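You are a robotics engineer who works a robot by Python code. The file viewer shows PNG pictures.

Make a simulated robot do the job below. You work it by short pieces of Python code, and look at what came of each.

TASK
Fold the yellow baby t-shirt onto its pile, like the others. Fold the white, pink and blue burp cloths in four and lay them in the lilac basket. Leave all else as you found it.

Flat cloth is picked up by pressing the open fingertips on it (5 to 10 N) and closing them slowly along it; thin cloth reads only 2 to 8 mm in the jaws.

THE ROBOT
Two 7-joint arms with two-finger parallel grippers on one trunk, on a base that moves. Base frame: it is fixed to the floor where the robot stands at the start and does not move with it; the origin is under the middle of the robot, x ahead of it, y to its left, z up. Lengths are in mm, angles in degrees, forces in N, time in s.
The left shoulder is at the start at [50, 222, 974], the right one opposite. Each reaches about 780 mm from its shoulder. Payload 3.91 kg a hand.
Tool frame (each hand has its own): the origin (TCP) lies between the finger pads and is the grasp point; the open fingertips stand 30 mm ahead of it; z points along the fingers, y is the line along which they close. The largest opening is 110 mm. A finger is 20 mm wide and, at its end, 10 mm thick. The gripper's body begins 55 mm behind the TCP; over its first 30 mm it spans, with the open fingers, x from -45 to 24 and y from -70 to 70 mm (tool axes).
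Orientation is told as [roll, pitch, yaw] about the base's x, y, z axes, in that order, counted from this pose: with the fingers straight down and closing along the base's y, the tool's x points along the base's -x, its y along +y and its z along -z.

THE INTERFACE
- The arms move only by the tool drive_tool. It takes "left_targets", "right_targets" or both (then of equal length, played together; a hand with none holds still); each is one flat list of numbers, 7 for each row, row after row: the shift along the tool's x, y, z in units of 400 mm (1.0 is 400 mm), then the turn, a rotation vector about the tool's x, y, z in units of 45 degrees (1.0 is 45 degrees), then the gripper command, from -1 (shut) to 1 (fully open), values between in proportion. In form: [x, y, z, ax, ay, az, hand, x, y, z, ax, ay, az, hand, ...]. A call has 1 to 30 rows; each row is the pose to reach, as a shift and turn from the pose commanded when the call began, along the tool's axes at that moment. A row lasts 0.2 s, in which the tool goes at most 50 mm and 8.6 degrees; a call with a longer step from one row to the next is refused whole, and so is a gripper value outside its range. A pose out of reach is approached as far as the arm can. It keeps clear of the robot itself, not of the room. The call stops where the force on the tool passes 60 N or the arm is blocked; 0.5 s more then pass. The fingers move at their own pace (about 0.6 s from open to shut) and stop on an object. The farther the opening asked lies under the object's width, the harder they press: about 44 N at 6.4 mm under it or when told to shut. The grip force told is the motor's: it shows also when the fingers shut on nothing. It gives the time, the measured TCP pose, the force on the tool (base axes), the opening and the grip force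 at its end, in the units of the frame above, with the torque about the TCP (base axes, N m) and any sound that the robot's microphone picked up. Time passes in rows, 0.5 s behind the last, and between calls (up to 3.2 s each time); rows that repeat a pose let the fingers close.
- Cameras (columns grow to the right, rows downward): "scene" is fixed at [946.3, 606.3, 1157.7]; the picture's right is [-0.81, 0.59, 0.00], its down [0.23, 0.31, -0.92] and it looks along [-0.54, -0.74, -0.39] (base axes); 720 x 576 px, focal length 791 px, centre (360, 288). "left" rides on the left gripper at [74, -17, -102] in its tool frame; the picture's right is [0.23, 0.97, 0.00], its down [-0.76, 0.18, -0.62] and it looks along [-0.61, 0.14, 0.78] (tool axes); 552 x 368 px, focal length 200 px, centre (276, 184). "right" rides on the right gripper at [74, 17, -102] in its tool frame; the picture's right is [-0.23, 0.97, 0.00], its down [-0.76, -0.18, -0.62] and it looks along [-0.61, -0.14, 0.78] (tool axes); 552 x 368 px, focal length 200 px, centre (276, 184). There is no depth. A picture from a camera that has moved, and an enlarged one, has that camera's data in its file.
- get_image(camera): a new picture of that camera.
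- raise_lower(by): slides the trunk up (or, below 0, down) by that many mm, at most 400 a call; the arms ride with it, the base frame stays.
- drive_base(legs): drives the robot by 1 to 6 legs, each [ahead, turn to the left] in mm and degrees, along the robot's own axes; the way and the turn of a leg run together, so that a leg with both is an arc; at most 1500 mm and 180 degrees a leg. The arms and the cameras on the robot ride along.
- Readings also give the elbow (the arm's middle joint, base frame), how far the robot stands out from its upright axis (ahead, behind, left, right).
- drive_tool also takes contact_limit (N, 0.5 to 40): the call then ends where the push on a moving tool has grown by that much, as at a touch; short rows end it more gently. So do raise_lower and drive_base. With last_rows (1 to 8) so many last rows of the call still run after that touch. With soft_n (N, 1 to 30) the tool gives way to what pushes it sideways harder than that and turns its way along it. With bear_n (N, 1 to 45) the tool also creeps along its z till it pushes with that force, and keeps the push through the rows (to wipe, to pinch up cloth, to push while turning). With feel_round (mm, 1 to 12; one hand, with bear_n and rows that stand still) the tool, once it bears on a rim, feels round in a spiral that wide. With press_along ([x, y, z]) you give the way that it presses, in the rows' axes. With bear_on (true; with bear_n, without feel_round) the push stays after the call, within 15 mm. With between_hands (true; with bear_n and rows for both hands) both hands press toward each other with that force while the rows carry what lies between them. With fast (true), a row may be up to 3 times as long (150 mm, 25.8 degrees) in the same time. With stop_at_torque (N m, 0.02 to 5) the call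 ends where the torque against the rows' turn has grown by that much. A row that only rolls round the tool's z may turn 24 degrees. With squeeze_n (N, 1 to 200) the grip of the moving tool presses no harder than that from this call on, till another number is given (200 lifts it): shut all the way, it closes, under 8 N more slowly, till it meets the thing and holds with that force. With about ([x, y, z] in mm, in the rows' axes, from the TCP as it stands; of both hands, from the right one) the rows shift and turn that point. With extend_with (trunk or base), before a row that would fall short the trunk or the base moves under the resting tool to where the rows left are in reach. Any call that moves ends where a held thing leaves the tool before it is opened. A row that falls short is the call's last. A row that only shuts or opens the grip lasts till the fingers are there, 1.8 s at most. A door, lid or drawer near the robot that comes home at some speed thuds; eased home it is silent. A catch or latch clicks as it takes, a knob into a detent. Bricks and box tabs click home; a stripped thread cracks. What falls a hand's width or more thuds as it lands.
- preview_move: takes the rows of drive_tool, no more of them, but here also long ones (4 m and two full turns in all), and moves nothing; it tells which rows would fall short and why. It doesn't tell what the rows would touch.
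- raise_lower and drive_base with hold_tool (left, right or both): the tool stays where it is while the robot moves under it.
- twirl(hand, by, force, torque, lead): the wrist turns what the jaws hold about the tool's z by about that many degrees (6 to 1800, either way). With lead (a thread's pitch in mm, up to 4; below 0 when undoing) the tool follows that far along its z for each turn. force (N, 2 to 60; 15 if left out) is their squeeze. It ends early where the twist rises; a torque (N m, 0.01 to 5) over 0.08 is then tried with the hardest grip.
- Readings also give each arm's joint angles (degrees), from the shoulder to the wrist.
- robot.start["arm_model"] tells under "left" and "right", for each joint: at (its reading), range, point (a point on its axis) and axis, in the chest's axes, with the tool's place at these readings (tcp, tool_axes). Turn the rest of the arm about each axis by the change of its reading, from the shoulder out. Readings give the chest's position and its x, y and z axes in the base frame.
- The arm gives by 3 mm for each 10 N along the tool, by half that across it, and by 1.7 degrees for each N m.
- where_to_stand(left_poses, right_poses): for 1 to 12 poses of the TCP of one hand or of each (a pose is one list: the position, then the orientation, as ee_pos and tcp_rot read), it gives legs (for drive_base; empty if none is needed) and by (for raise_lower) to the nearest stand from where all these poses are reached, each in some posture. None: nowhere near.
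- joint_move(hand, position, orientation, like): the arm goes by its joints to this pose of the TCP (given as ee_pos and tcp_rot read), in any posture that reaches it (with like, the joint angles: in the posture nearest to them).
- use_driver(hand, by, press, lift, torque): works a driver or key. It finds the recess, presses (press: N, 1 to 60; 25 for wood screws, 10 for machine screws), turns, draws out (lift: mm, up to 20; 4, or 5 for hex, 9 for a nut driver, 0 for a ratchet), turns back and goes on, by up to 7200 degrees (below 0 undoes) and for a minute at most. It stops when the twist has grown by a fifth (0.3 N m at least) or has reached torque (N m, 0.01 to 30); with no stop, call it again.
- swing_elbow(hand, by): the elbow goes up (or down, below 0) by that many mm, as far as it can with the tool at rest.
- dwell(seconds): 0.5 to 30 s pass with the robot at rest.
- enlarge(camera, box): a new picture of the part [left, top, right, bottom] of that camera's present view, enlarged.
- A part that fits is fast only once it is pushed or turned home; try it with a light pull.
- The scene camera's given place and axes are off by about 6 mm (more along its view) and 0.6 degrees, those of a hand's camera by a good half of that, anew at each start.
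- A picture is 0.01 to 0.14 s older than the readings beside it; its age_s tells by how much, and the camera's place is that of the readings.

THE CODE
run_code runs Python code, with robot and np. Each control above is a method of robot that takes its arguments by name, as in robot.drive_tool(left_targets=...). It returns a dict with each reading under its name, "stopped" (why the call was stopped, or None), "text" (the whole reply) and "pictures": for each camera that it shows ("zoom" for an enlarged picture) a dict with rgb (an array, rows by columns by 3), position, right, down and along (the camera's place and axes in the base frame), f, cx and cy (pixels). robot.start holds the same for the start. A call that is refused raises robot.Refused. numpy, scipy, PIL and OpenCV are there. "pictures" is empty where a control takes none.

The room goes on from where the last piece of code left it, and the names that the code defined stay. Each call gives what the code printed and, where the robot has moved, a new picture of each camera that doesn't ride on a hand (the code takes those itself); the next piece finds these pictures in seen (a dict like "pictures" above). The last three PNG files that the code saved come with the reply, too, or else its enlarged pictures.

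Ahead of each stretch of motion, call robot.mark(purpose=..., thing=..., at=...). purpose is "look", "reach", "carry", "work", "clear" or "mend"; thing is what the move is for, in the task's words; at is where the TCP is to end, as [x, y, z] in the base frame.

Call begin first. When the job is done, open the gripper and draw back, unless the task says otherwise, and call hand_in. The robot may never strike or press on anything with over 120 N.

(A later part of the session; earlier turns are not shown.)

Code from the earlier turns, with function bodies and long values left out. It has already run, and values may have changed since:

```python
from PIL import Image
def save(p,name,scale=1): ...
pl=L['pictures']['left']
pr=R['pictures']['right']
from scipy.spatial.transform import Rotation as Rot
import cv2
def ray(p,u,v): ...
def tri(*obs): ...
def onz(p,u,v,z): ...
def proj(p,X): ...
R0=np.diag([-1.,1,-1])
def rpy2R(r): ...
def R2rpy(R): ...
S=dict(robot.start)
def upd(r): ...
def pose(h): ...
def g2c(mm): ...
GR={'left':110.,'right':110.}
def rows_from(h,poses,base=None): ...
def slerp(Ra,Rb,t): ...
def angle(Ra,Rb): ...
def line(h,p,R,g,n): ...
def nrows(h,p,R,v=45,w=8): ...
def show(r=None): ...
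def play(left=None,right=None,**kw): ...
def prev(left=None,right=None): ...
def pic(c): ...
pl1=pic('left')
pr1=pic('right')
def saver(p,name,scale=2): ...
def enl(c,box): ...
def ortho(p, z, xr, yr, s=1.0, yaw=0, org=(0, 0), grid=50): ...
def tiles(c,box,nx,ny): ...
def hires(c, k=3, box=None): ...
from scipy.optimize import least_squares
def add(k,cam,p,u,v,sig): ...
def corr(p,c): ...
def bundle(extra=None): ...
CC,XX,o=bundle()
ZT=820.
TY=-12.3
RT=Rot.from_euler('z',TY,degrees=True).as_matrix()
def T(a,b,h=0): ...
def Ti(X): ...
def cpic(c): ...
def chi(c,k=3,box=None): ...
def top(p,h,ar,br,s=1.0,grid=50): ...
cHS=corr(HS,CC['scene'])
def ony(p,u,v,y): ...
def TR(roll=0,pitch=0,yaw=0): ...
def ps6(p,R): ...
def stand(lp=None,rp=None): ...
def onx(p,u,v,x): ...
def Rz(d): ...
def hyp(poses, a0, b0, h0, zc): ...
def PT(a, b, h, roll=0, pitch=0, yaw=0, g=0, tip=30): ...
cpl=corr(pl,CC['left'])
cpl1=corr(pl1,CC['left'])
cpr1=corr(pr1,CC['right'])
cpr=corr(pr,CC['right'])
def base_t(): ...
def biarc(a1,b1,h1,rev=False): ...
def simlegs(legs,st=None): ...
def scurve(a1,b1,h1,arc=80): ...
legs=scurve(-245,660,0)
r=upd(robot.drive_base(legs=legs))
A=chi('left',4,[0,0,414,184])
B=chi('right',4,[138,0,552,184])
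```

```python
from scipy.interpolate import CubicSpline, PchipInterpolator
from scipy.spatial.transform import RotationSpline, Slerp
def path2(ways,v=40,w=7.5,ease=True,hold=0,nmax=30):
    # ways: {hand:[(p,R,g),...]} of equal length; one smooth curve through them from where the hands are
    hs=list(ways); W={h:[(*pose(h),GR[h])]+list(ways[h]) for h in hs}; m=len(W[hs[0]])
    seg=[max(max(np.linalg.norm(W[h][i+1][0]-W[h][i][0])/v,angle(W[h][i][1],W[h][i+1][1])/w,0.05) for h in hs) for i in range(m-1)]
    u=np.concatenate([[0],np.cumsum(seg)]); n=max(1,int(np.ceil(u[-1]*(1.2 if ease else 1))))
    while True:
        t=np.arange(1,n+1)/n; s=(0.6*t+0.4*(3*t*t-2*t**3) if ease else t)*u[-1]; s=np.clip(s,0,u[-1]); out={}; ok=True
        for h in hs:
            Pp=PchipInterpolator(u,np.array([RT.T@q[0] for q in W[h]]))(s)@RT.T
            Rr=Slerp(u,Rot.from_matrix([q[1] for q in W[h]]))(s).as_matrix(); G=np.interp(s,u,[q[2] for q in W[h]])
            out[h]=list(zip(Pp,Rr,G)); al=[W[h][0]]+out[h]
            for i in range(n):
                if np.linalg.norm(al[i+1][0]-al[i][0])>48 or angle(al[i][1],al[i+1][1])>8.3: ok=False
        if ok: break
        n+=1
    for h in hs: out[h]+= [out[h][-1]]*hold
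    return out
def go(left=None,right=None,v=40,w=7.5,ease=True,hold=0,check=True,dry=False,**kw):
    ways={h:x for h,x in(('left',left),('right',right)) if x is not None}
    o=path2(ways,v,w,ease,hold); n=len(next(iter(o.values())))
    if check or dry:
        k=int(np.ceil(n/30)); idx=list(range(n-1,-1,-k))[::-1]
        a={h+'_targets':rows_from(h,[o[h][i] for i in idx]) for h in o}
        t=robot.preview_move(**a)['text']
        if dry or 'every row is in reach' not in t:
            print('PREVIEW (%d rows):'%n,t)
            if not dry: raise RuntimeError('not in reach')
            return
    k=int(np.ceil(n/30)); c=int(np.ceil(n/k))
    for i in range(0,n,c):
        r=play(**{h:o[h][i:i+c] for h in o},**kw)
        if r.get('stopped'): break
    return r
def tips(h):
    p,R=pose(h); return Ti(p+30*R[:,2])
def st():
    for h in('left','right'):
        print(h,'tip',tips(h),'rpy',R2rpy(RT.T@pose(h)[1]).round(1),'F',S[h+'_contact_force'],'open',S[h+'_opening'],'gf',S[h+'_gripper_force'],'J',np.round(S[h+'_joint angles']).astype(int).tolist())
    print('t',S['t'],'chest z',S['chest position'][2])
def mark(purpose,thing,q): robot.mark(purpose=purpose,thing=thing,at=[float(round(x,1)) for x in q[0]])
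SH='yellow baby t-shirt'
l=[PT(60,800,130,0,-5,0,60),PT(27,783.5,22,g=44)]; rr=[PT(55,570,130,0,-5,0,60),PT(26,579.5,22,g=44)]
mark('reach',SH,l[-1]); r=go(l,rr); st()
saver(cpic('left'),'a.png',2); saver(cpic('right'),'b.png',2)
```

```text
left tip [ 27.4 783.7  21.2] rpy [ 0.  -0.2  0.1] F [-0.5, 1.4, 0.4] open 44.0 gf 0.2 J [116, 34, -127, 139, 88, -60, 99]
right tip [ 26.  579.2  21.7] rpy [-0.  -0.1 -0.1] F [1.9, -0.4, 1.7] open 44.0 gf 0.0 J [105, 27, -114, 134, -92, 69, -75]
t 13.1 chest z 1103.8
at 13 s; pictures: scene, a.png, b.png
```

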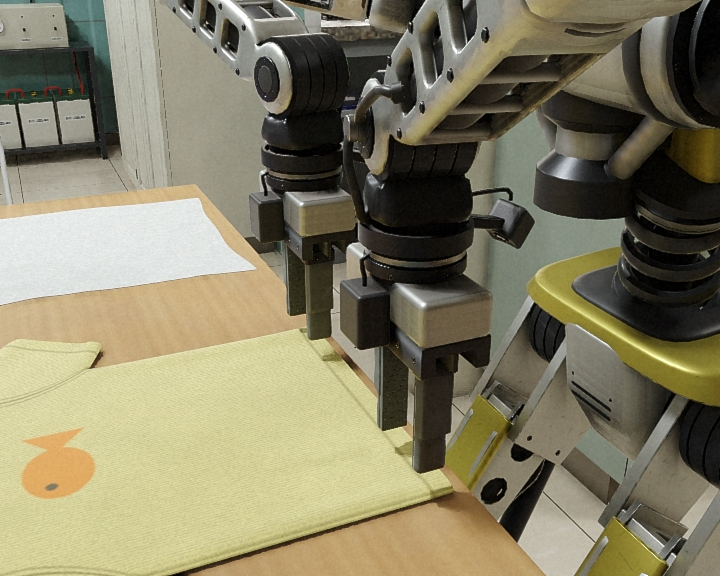

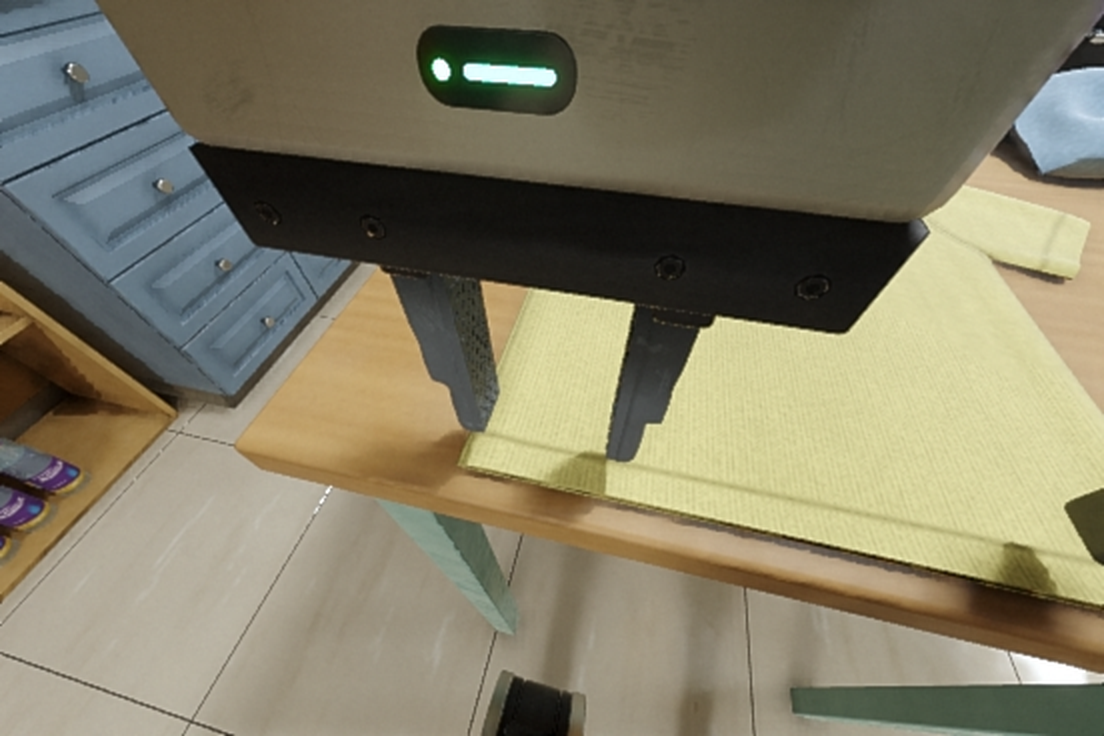

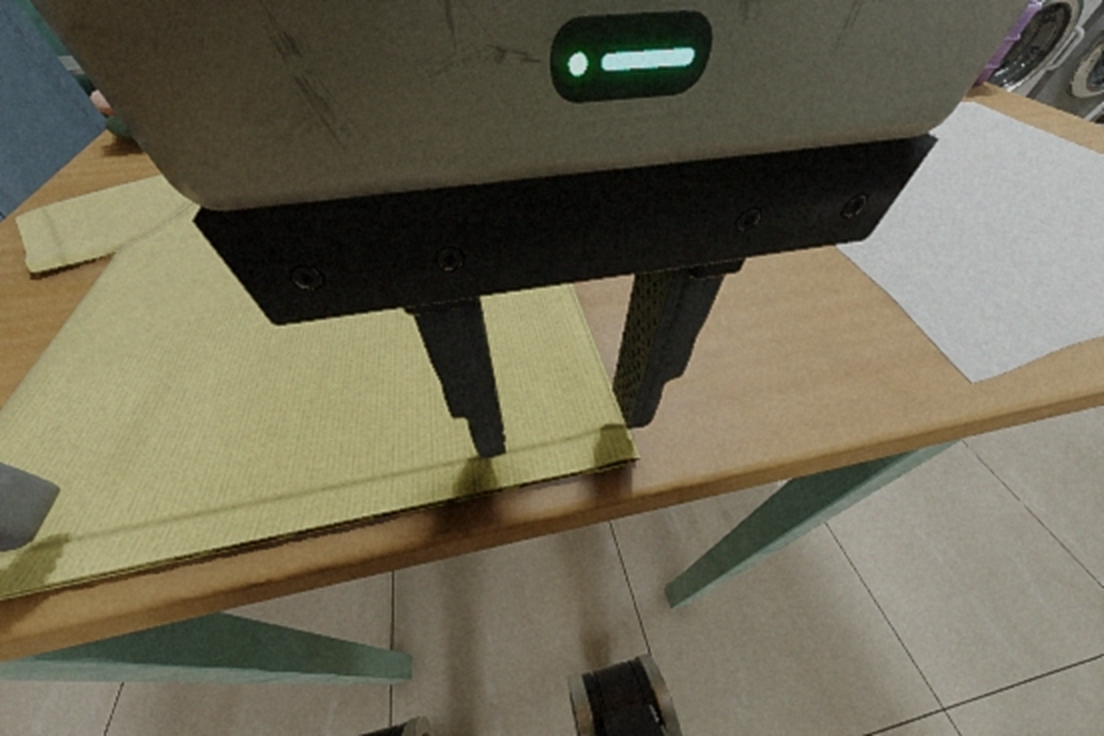

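```python
def unr(p,u,v,s=2):
    H,W=p['rgb'].shape[:2]; return W-u/s,H-v/s
A=cpic('left'); B=cpic('right')
print(Ti(onz(A,*unr(A,459,465),ZT+3)),Ti(onz(B,*unr(B,639,459),ZT+3)))
print(Ti(onz(A,*unr(A,236,447),ZT)), Ti(onz(B,*unr(B,972,381),ZT+1)))
def here(h,g=None,d=(0,0,0)):
    p,R=pose(h); return (p+RT@np.array(d,float),R,GR[h] if g is None else g)
mark('reach',SH,PT(27,783.5,3))
r=play([here('left',d=(0,0,-6)),here('left',d=(0,0,-11))]+[here('left',d=(0,0,-11))]*3,[here('right',d=(0,0,-6)),here('right',d=(0,0,-11))]+[here('right',d=(0,0,-11))]*3,bear_n=7); print(r['text']); st()
```

```text
[ 12.1 815.9   3. ] [ 12.9 546.6   3. ]
[-7.000e-01  9.141e+02  0.000e+00] [ 16.7 377.1   1. ]
t: 14.4
left_ee_pos: [651.4, 269.9, 852.3]
left_tcp_rot: [0.0, -0.3, -12.2]
left_contact_force: [0.8, 2.4, 8.0]
left_mean force: [0.43, 0.69, 1.9]
left_ft_torque: [-0.11, 0.22, 0.27]
left_opening: 44.0
left_gripper_force: 0.1
left_joint angles: [112.9, 33.3, -128.7, 138.5, 83.5, -59.0, 100.8]
left_elbow: [728.0, 504.0, 1192.0]
right_ee_pos: [606.5, 70.5, 860.5]
right_tcp_rot: [0.0, -0.1, -12.4]
right_contact_force: [2.0, -1.4, 0.1]
right_mean force: [1.67, -1.19, 0.55]
right_ft_torque: [0.19, 0.1, -0.01]
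right_opening: 44.0
right_gripper_force: 0.0
right_joint angles: [103.6, 26.6, -115.2, 133.8, -94.3, 68.0, -74.7]
right_elbow: [600.0, -196.0, 1160.0]
left joints allow a turn about the tool's z of: [270.0, -70.0]
right joints allow a turn about the tool's z of: [250.0, -90.0]
trunk travel left (down, up): [-346.0, 137.0]
robot x, y, heading: [362.0, 202.0, -12.4]
stands out: [370.0, 290.0, 440.0, 400.0]
chest position: [362.1, 203.8, 1103.9]
chest axes: [[0.9763, -0.2162, 0.0002], [0.2162, 0.9763, 0.0], [-0.0002, 0.0, 1.0]]
left tip [ 27.2 783.7   2.3] rpy [-0.  -0.3  0.1] F [0.8, 2.4, 8.0] open 44.0 gf 0.1 J [113, 33, -129, 138, 84, -59, 101]
right tip [ 25.7 579.3  10.5] rpy [-0.  -0.1 -0.1] F [2.0, -1.4, 0.1] open 44.0 gf 0.0 J [104, 27, -115, 134, -94, 68, -75]
t 14.4 chest z 1103.9
at 14 s; pictures: scene
```

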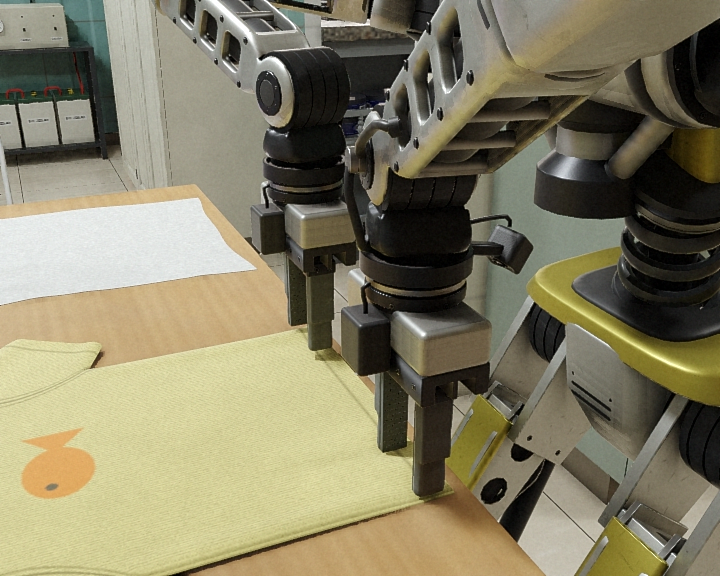

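```python
r=play(right=[here('right',d=(0,0,-4))]*3,bear_n=7); st()
def closing(h,shift,n=6):
    g0=GR[h]; out=[]
    for i in range(1,n+1): out.append(here(h,g0*(1-i/n),np.array(shift,float)*i/n))
    return out+[out[-1]]*2
mark('work',SH,PT(27,763,3))
r=play(closing('left',(0,-19,0)),closing('right',(0,19,0)),bear_n=7); st()
save(enl('scene',[260,290,500,530]),'a.png',1.3)
saver(enl('left',[190,100,370,220]),'b.png',1.5); saver(enl('right',[190,100,370,220]),'c.png',1.5)
```

```text
left tip [ 27.1 783.6   2.4] rpy [-0.  -0.3  0.1] F [1.1, 2.1, 5.9] open 44.0 gf 0.2 J [113, 33, -129, 138, 84, -59, 101]
right tip [ 25.6 579.4   2.4] rpy [ 0.1 -0.1 -0.1] F [1.7, -0.7, 6.0] open 44.0 gf 0.0 J [102, 26, -116, 134, -96, 67, -74]
t 15.3 chest z 1103.9
left tip [ 27.2 764.3   2.4] rpy [-0.1 -0.1  0.1] F [0.9, 2.6, 8.1] open 3.1 gf 44.0 J [111, 29, -126, 137, 85, -59, 103]
right tip [ 26.  598.1   2.6] rpy [-0.2  0.  -0.1] F [-0.5, -2.4, 6.8] open 3.4 gf 43.7 J [102, 22, -114, 131, -95, 68, -73]
t 17.3 chest z 1103.8
at 17 s; pictures: scene, a.png, b.png, c.png
```

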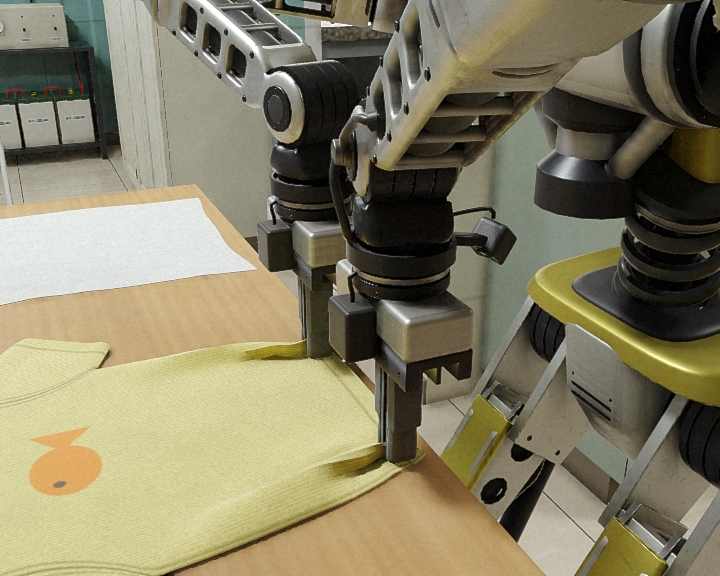

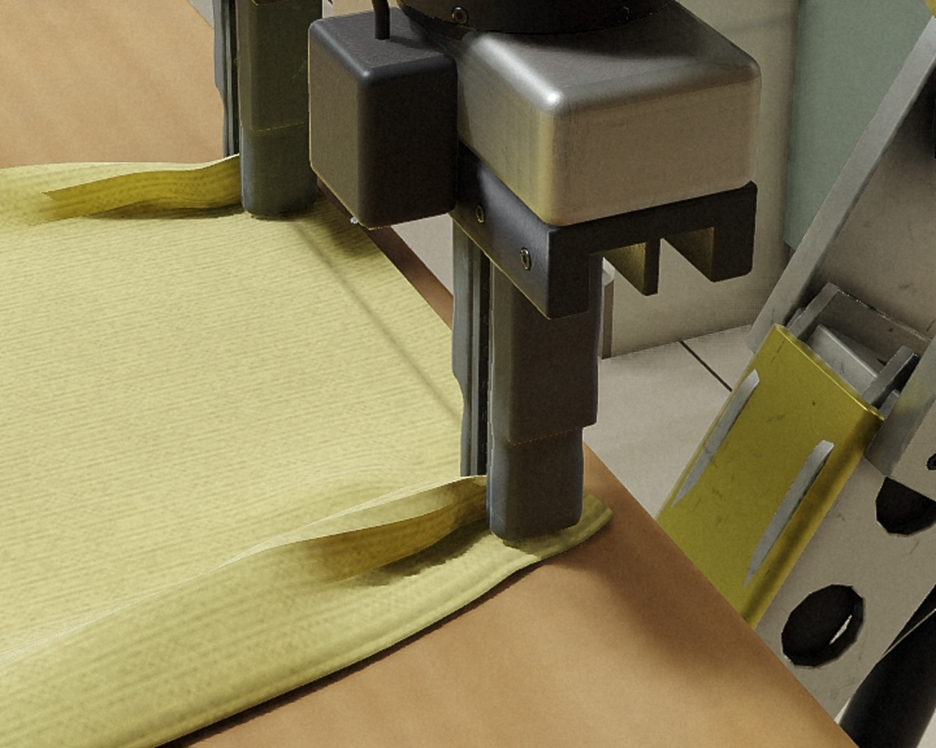

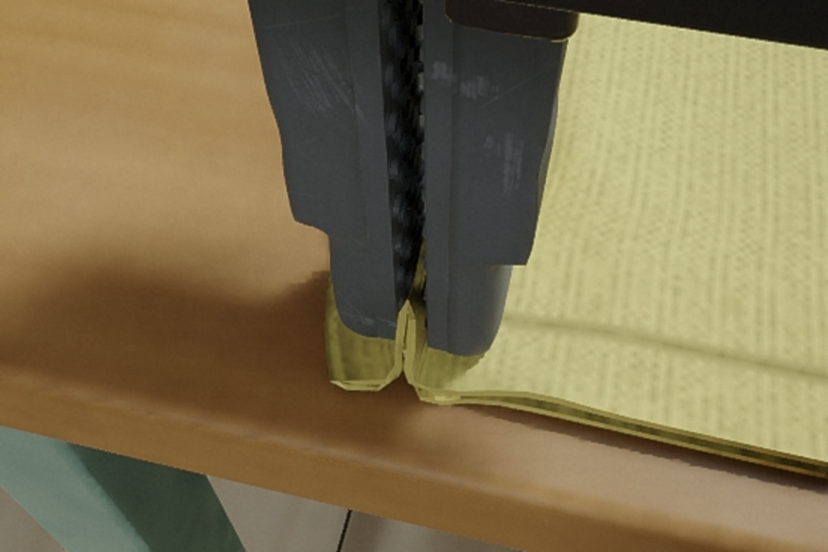

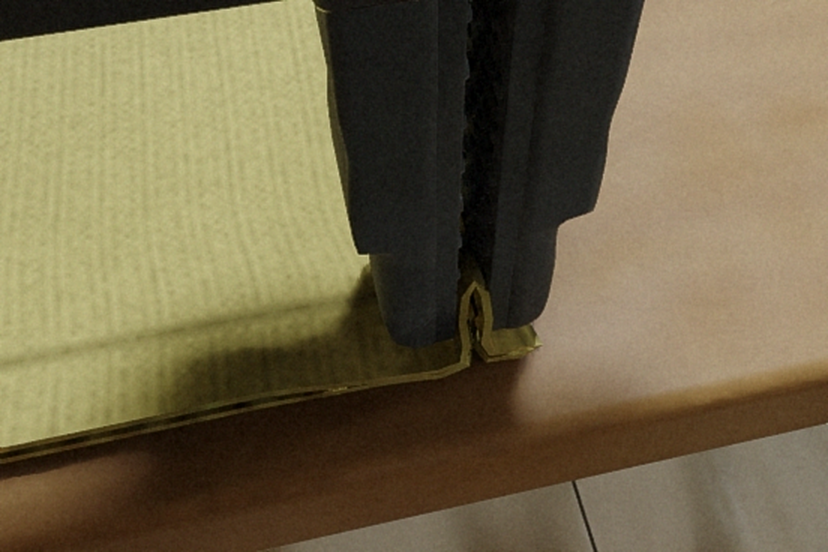

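```python
def both(f): return dict(left=f(1),right=f(-1))
c0=681.3
w=both(lambda s:[PT(50,c0+s*83,100),PT(70,c0+s*83,240,0,-8),PT(55,c0+s*83,372,0,-15)])
mark('work',SH,w['left'][-1]); r=go(**w,v=32); st()
saver(cpic('left'),'a.png',2); saver(cpic('right'),'b.png',2)
```

```text
left tip [ 54.6 764.2 369.1] rpy [  0.3 -14.7  -0.3] F [1.3, -0.2, -2.0] open 3.1 gf 44.1 J [151, 35, -94, 109, 133, -99, 76]
right tip [ 54.1 597.5 369.7] rpy [  0.1 -15.1   0.3] F [-1.0, -0.5, 2.0] open 3.4 gf 44.1 J [140, 26, -81, 105, -52, 103, -95]
t 20.8 chest z 1103.3
at 22 s; pictures: scene, a.png, b.png
```

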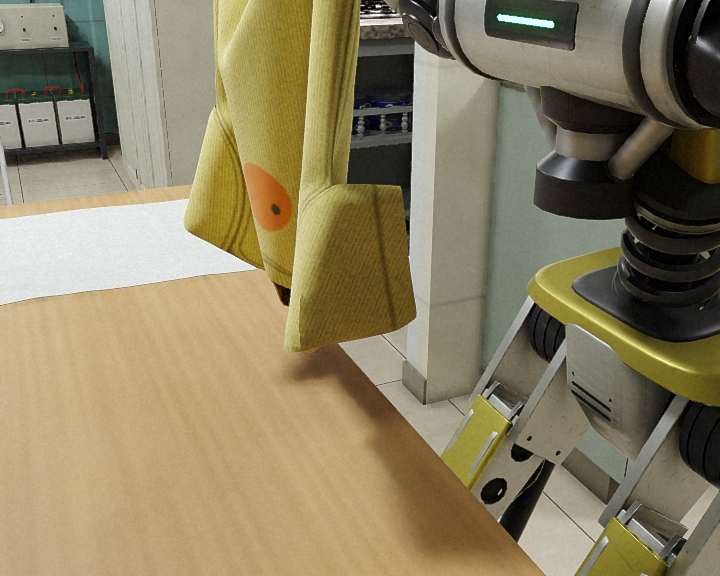

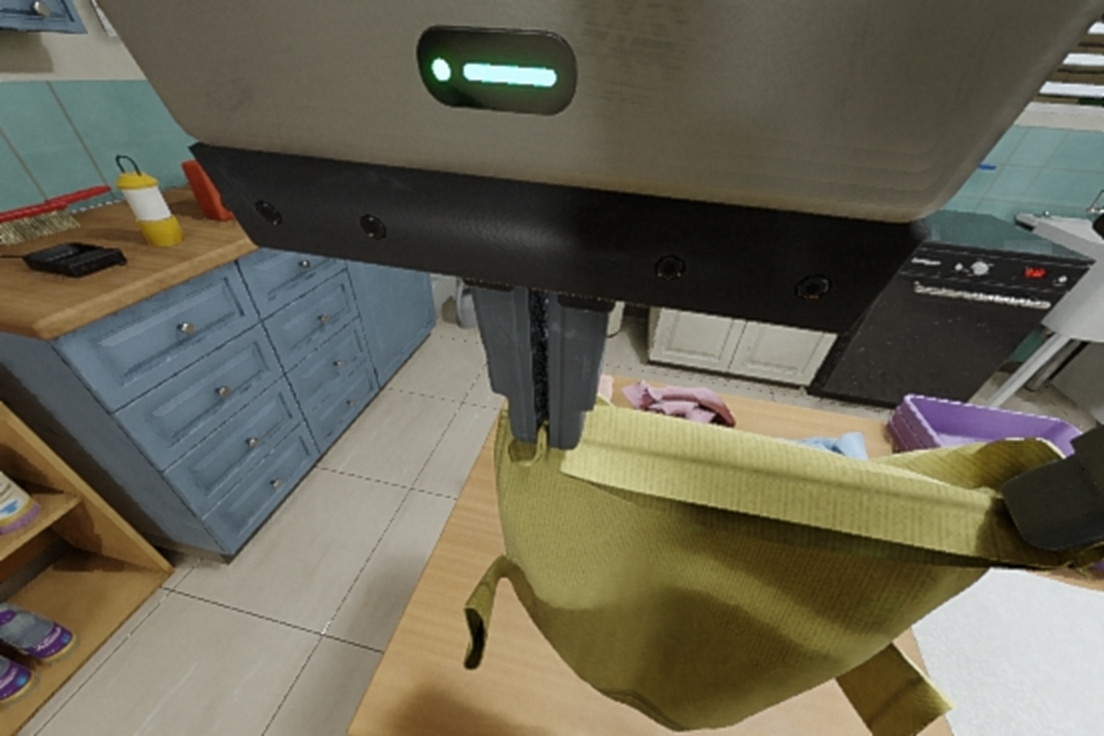

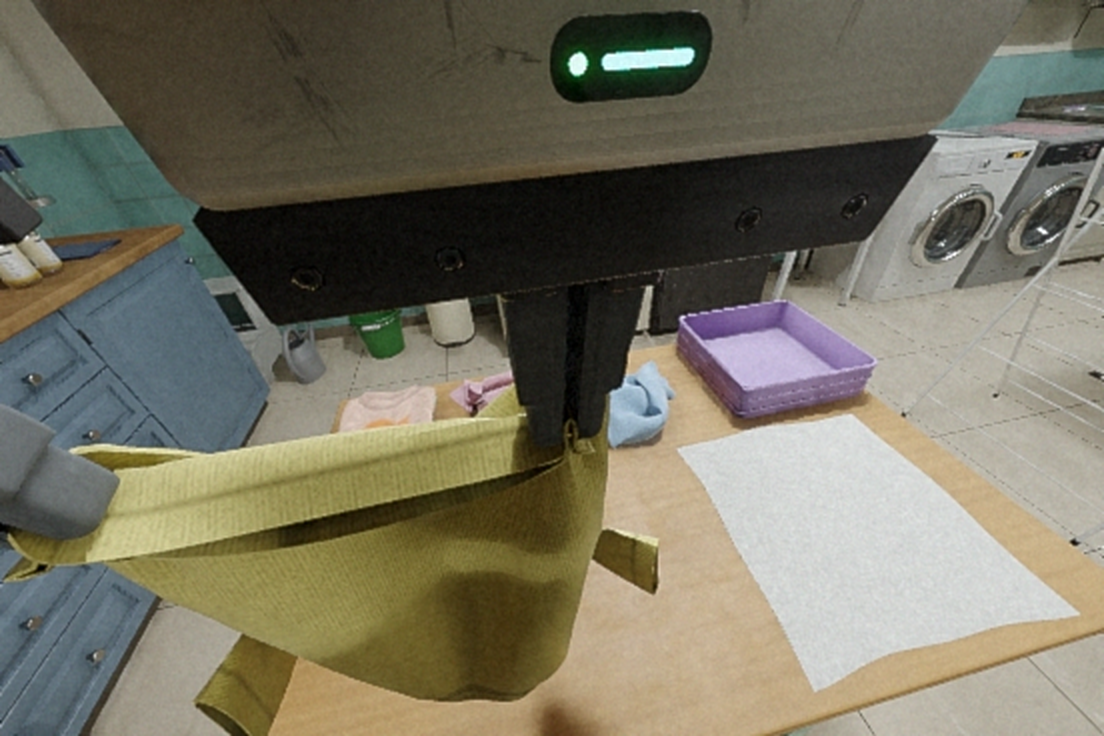

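```python
C=corr(enl('scene',[130,0,520,400]),CC['scene']); save(C,'a.png',1.3)
A=chi('left',3,[138,0,420,184]); B=chi('right',3,[138,0,552,184])
Image.fromarray(A['rgb'][:560,:1100][::-1,::-1]).save('b.png'); Image.fromarray(B['rgb'][:560,600:][::-1,::-1]).save('c.png')
```

```text
at 23 s; pictures: a.png, b.png, c.png
```

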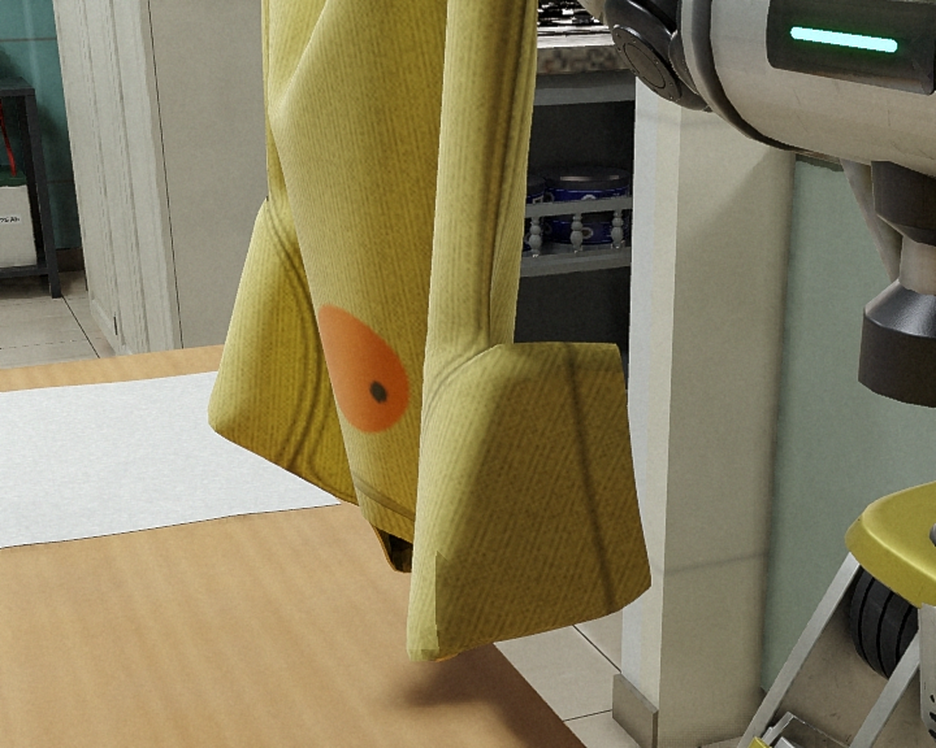

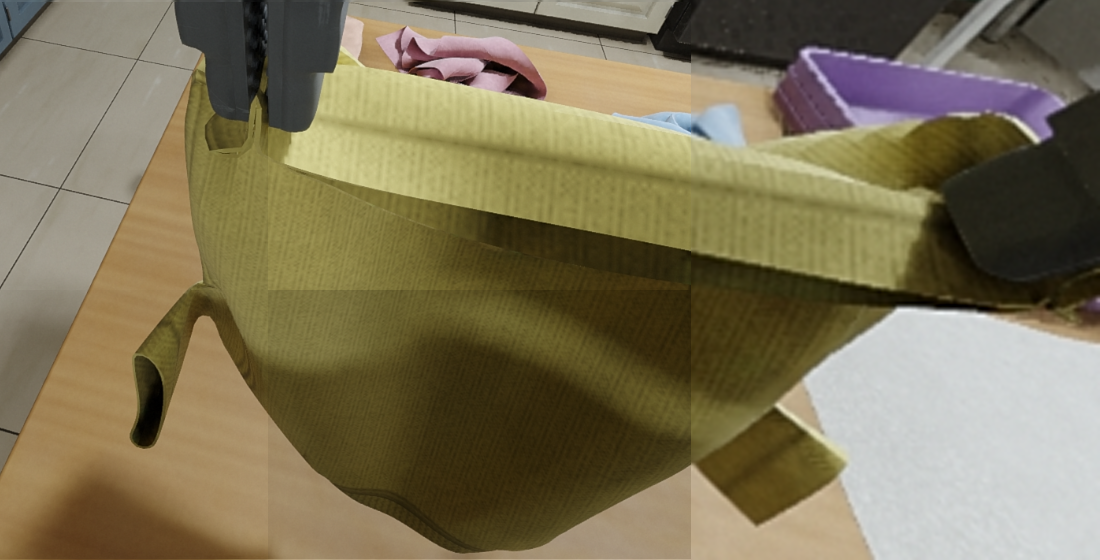

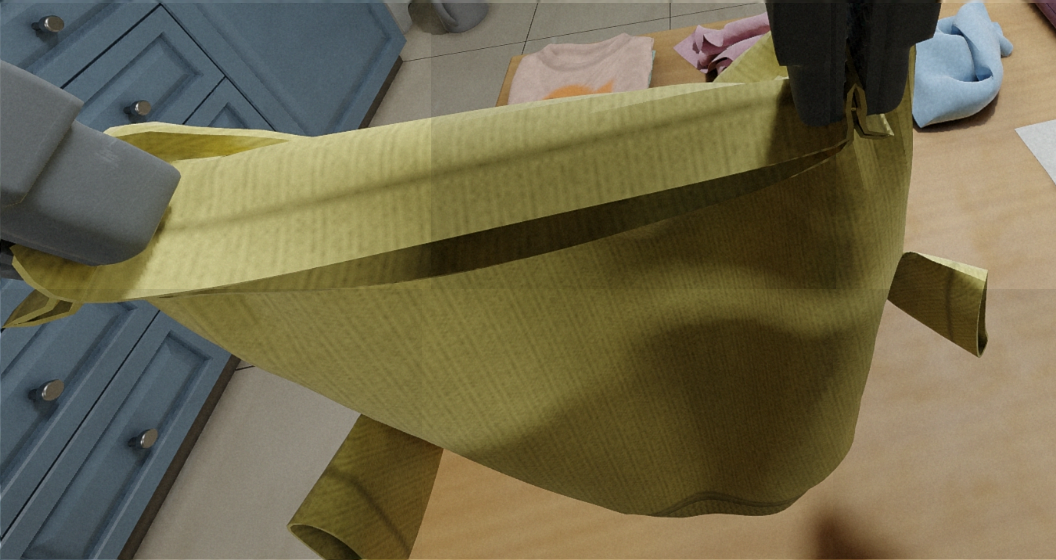

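```python
w=both(lambda s:[PT(35,c0+s*83,352,0,-10),PT(60,c0+s*83,318,0,-6),PT(150,c0+s*83,235,0,0),PT(250,c0+s*83,140,0,0),PT(335,c0+s*83,58,0,-2),PT(362,c0+s*83,28,0,-5)])
mark('work',SH,w['left'][-1]); r=go(**w,v=24); st()
saver(cpic('left'),'a.png',2); saver(cpic('right'),'b.png',2)
```

```text
left tip [363.5 763.4  29.8] rpy [-0.2 -5.2  0.1] F [0.1, -0.3, 0.3] open 3.1 gf 43.6 J [96, 11, -113, 50, 106, -73, 37]
right tip [362.3 597.3  27.1] rpy [ 0.1 -5.3 -0.1] F [1.3, -1.0, 0.3] open 3.4 gf 44.1 J [91, 3, -105, 43, -81, 77, -141]
t 28.4 chest z 1104.7
at 29 s; pictures: scene, a.png, b.png
```

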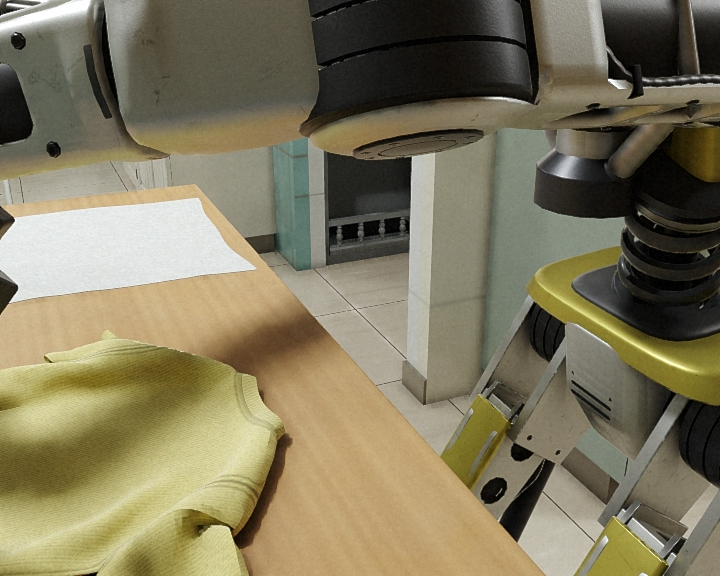

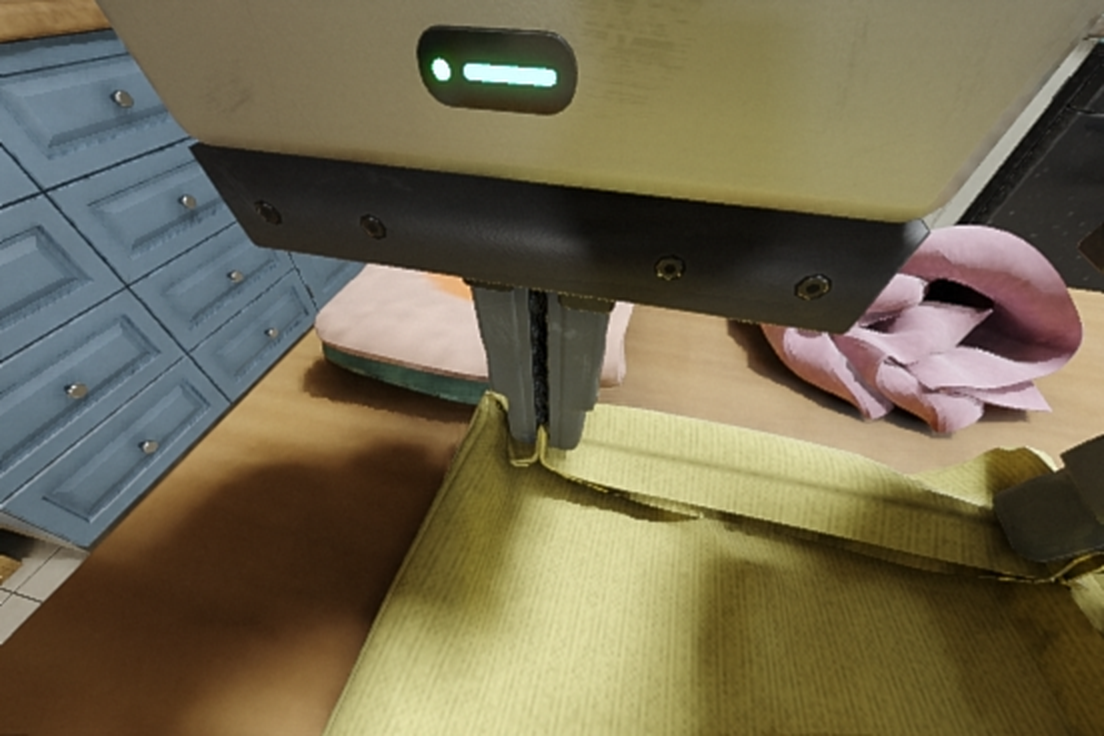

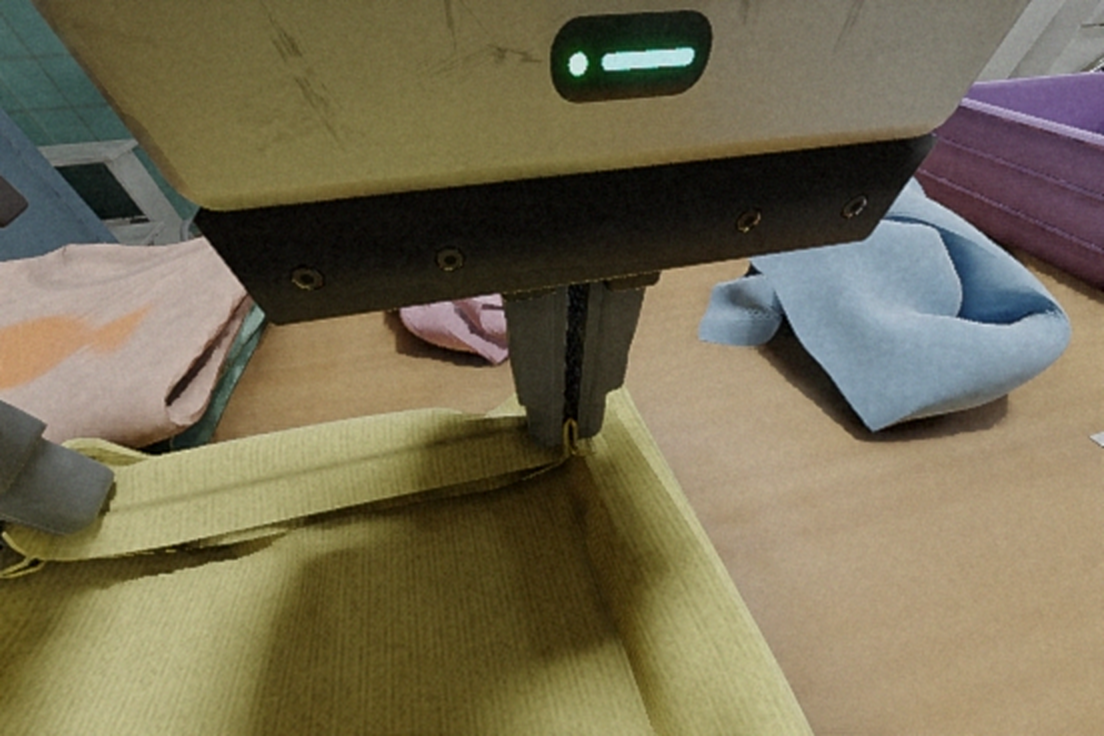

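```python
w=both(lambda s:[PT(360,c0+s*100,26,0,-5,0,44)])
mark('clear',SH,PT(70,c0+130,270,0,-10)); r=go(**w,v=5,ease=False)
w=both(lambda s:[PT(350,c0+s*104,75,0,-5,0,50),PT(200,c0+s*120,200,0,-8,0,60),PT(70,c0+s*130,270,0,-10,0,60)])
r=go(**w); st()
def look(h=4,ar=(-30,520),br=(400,930),s=1.7,k=3):
    global A,B
    A=chi('left',k); B=chi('right',k)
    Image.fromarray(top(A,h,ar,br,s)).save('a.png'); Image.fromarray(top(B,h,ar,br,s)).save('b.png')
look()
```

```text
left tip [ 71.1 811.3 270.7] rpy [ -0.1 -10.1   0.1] F [0.0, -0.8, -2.3] open 60.1 gf 0.0 J [143, 47, -102, 124, 125, -91, 74]
right tip [ 69.5 550.3 269.4] rpy [  0.1 -10.1  -0.2] F [0.5, 0.2, -0.8] open 60.5 gf 0.1 J [131, 38, -88, 121, -59, 94, -95]
t 32.9 chest z 1103.7
at 33 s; pictures: scene, a.png, b.png
```

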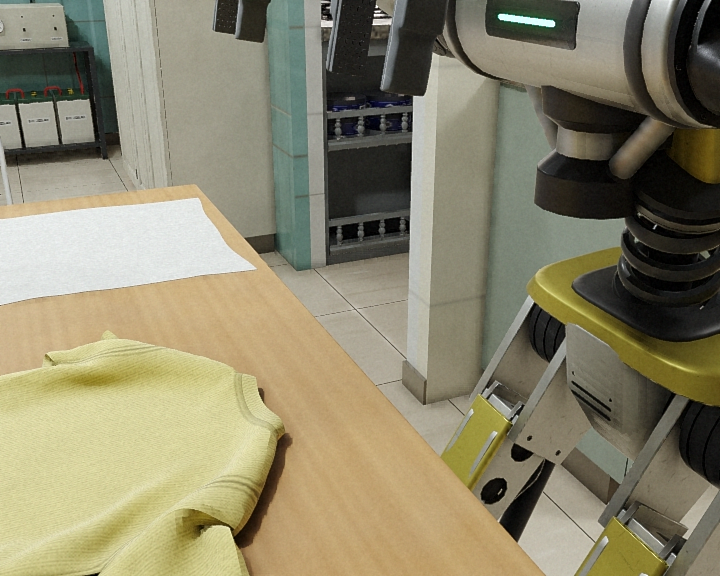

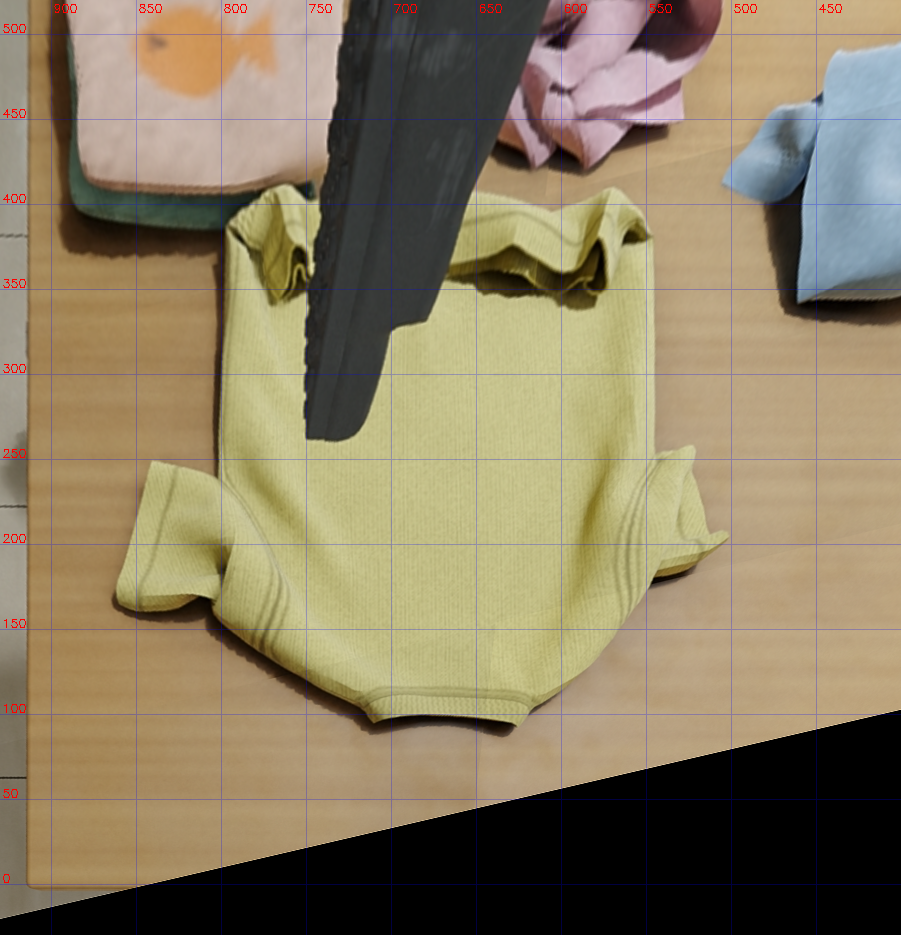

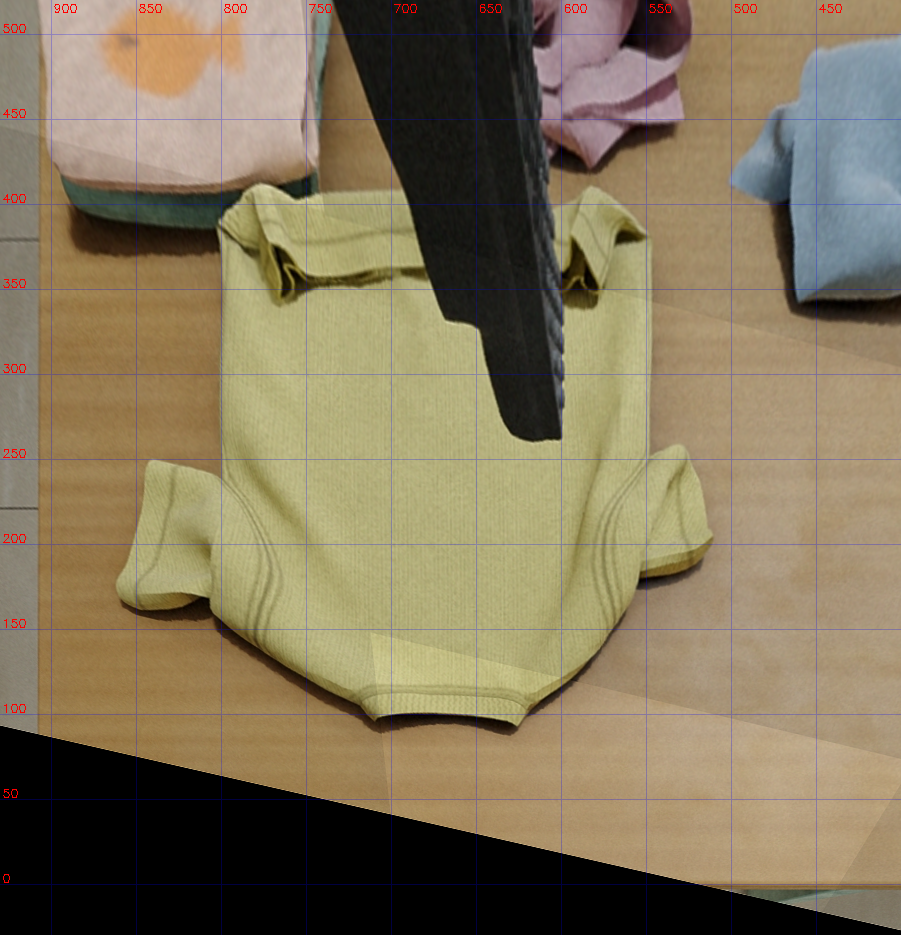

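```python
def zoomat(c,X,half,asp=1.5):
    p=pic(c); u,v=proj(p,X); H,W=p['rgb'].shape[:2]
    zc=(X-p['position'])@p['along']; r=half*p['f']/zc
    asp=W/H; box=[max(0,u-r*asp),max(0,v-r),min(W,u+r*asp),min(H,v+r)]
    return corr(enl(c,box),CC[c])
def disp(p,c,s=1.5):
    im=np.asarray(p['rgb']).astype(np.uint8)
    if c!='scene': im=im[::-1,::-1]
    return cv2.resize(im,None,fx=s,fy=s,interpolation=cv2.INTER_CUBIC)
def sheet(ims,name,cols=2):
    H=max(i.shape[0] for i in ims); W=max(i.shape[1] for i in ims); rows=int(np.ceil(len(ims)/cols))
    o=np.zeros((H*rows,W*cols,3),np.uint8)
    for k,i in enumerate(ims): o[k//cols*H:k//cols*H+i.shape[0],k%cols*W:k%cols*W+i.shape[1]]=i
    Image.fromarray(o).save(name)
X=T(205,535,10)
sheet([disp(zoomat('left',X,60),'left',1.3),disp(zoomat('right',X,60),'right',1.3),disp(zoomat('scene',X,55),'scene',0.85),disp(zoomat('scene',T(190,800,10),60),'scene',0.85)],'a.png')
X=T(375,675,15)
sheet([disp(zoomat('left',X,100),'left',2),disp(zoomat('right',X,100),'right',2)],'b.png',1)
```

```text
at 33 s; pictures: a.png, b.png
```

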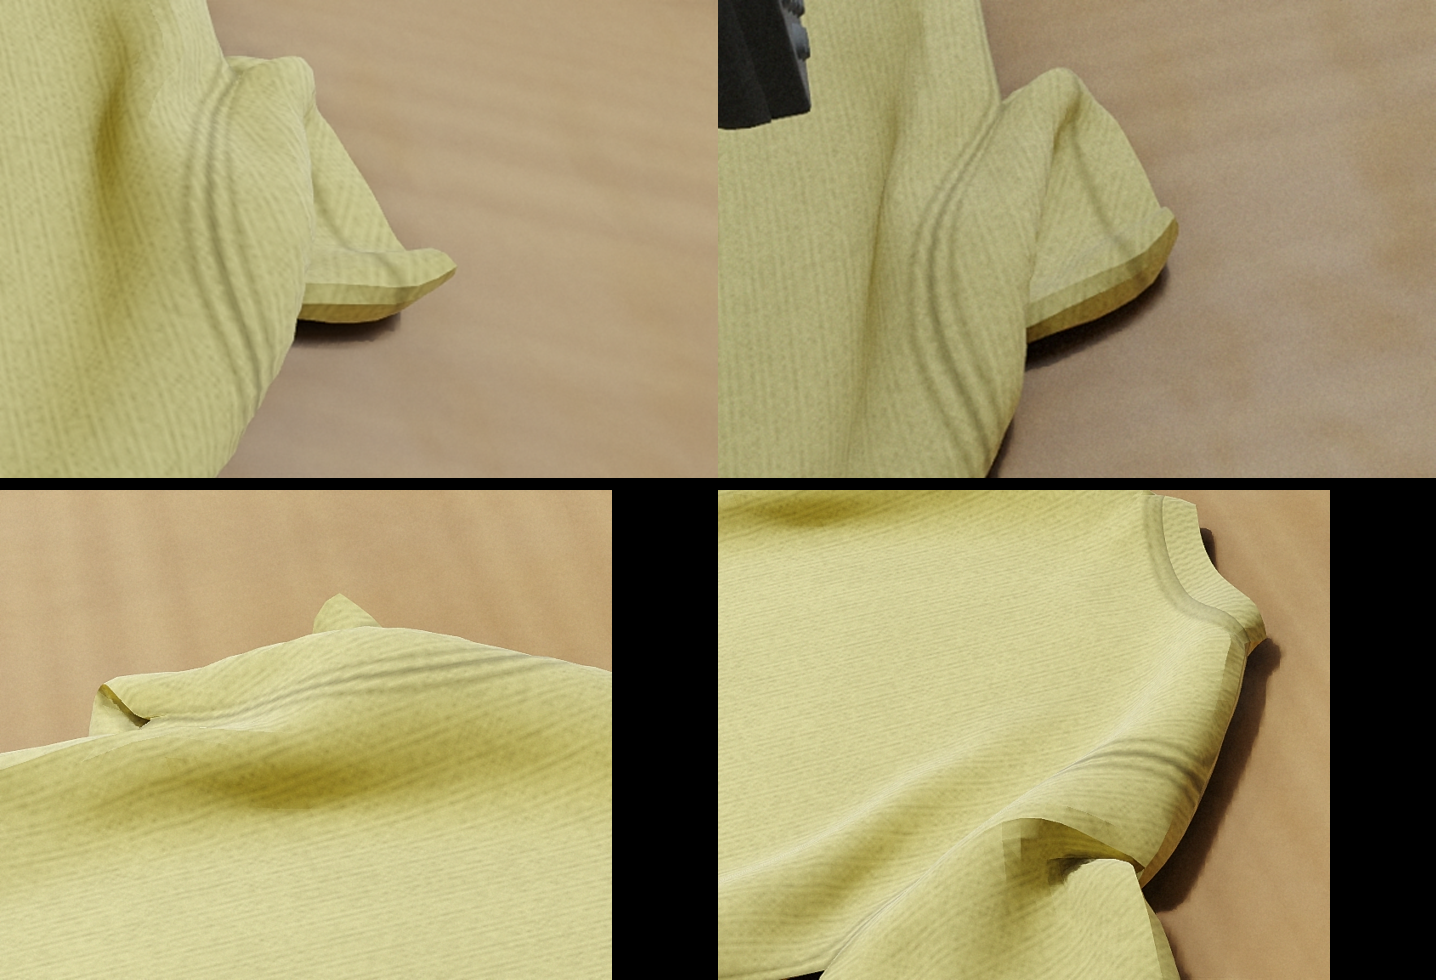

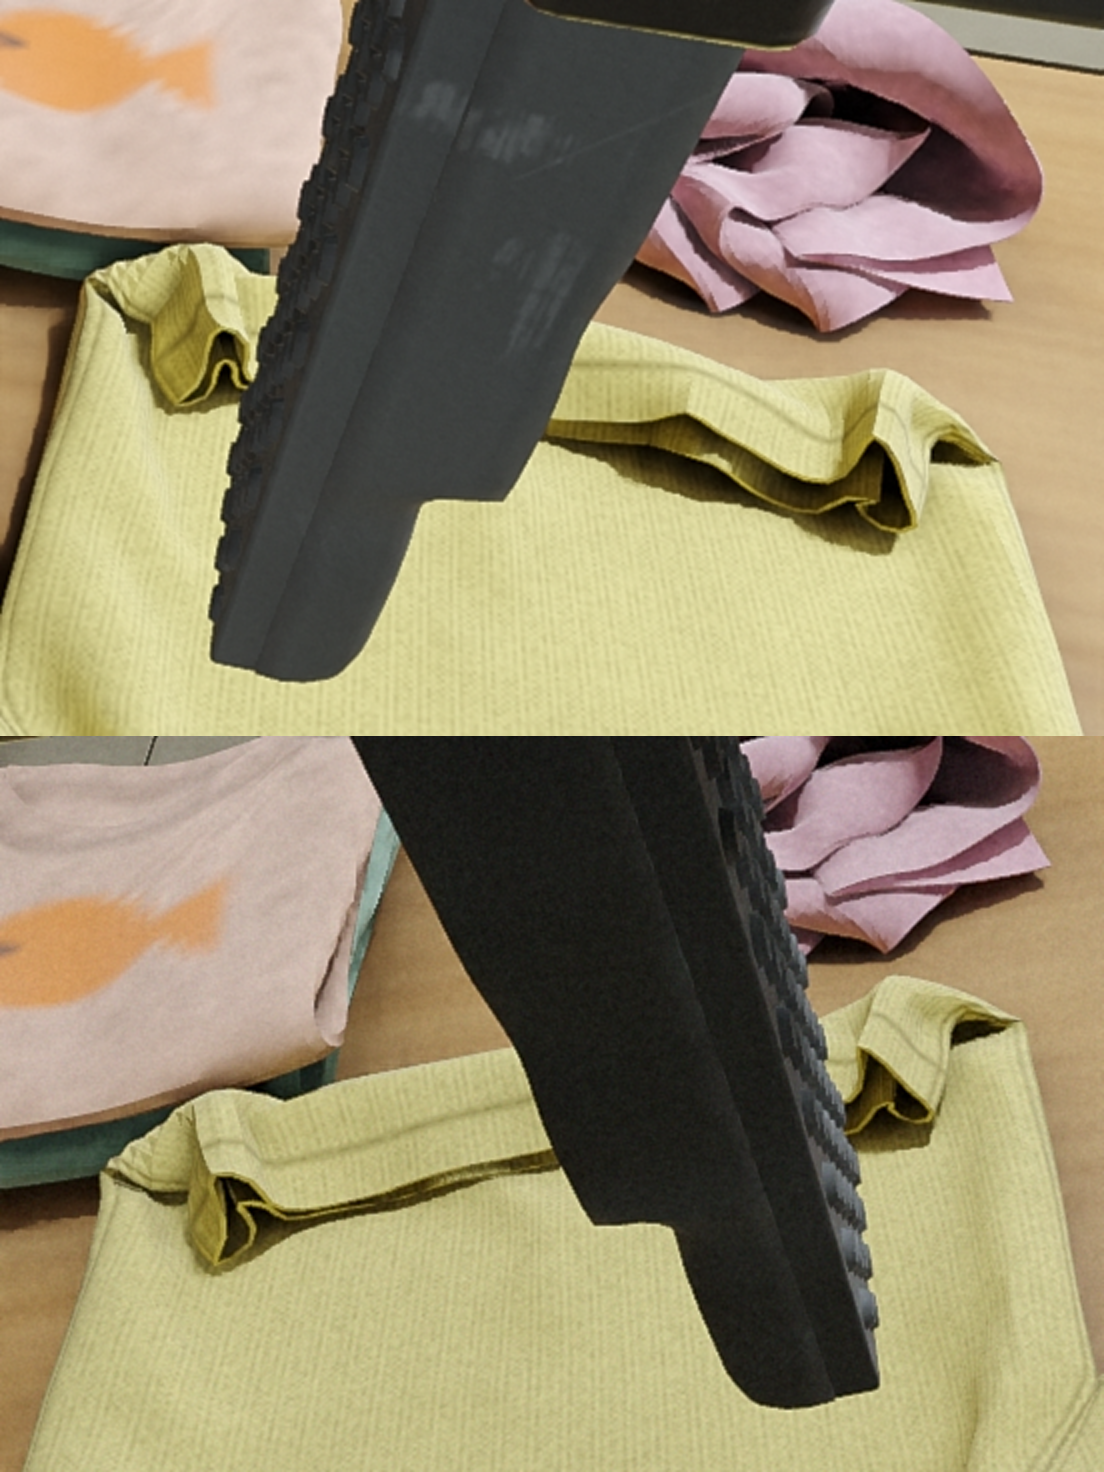

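```python
def PA(a,b,h,yaw=0,pitch=0,roll=0,g=0):
    # yaw first, then lean about the hand's own closing line (pitch) and across it (roll)
    R=RT@Rz(yaw)@Rot.from_euler('xy',[roll,pitch],degrees=True).as_matrix()@R0
    return (T(a,b,h)-R[:,2]*30,R,g)
l=[PA(165,842,90,-10,0,-2,40),PA(188,846,14,-13,0,-3,32)]; rr=[PA(185,526,95,-60,0,0,56),PA(203,523,30,-72,0,0,56)]
mark('mend',SH,l[-1]); r=go(l,rr); st()
sheet([disp(zoomat('left',T(188,846,5),45),'left',1.3),disp(zoomat('right',T(203,523,10),45),'right',1.3)],'a.png')
```

```text
left tip [187.3 846.7  13.8] rpy [ -2.9   0.6 -12.9] F [2.4, 0.8, -0.5] open 31.0 gf 0.0 J [106, 44, -121, 106, 99, -67, 44]
right tip [203.  523.6  29.5] rpy [ -0.2   0.  -71.8] F [-0.2, -1.4, -0.4] open 57.4 gf 0.0 J [105, 32, -116, 100, -80, 70, -45]
t 36.1 chest z 1103.5
at 36 s; pictures: scene, a.png
```

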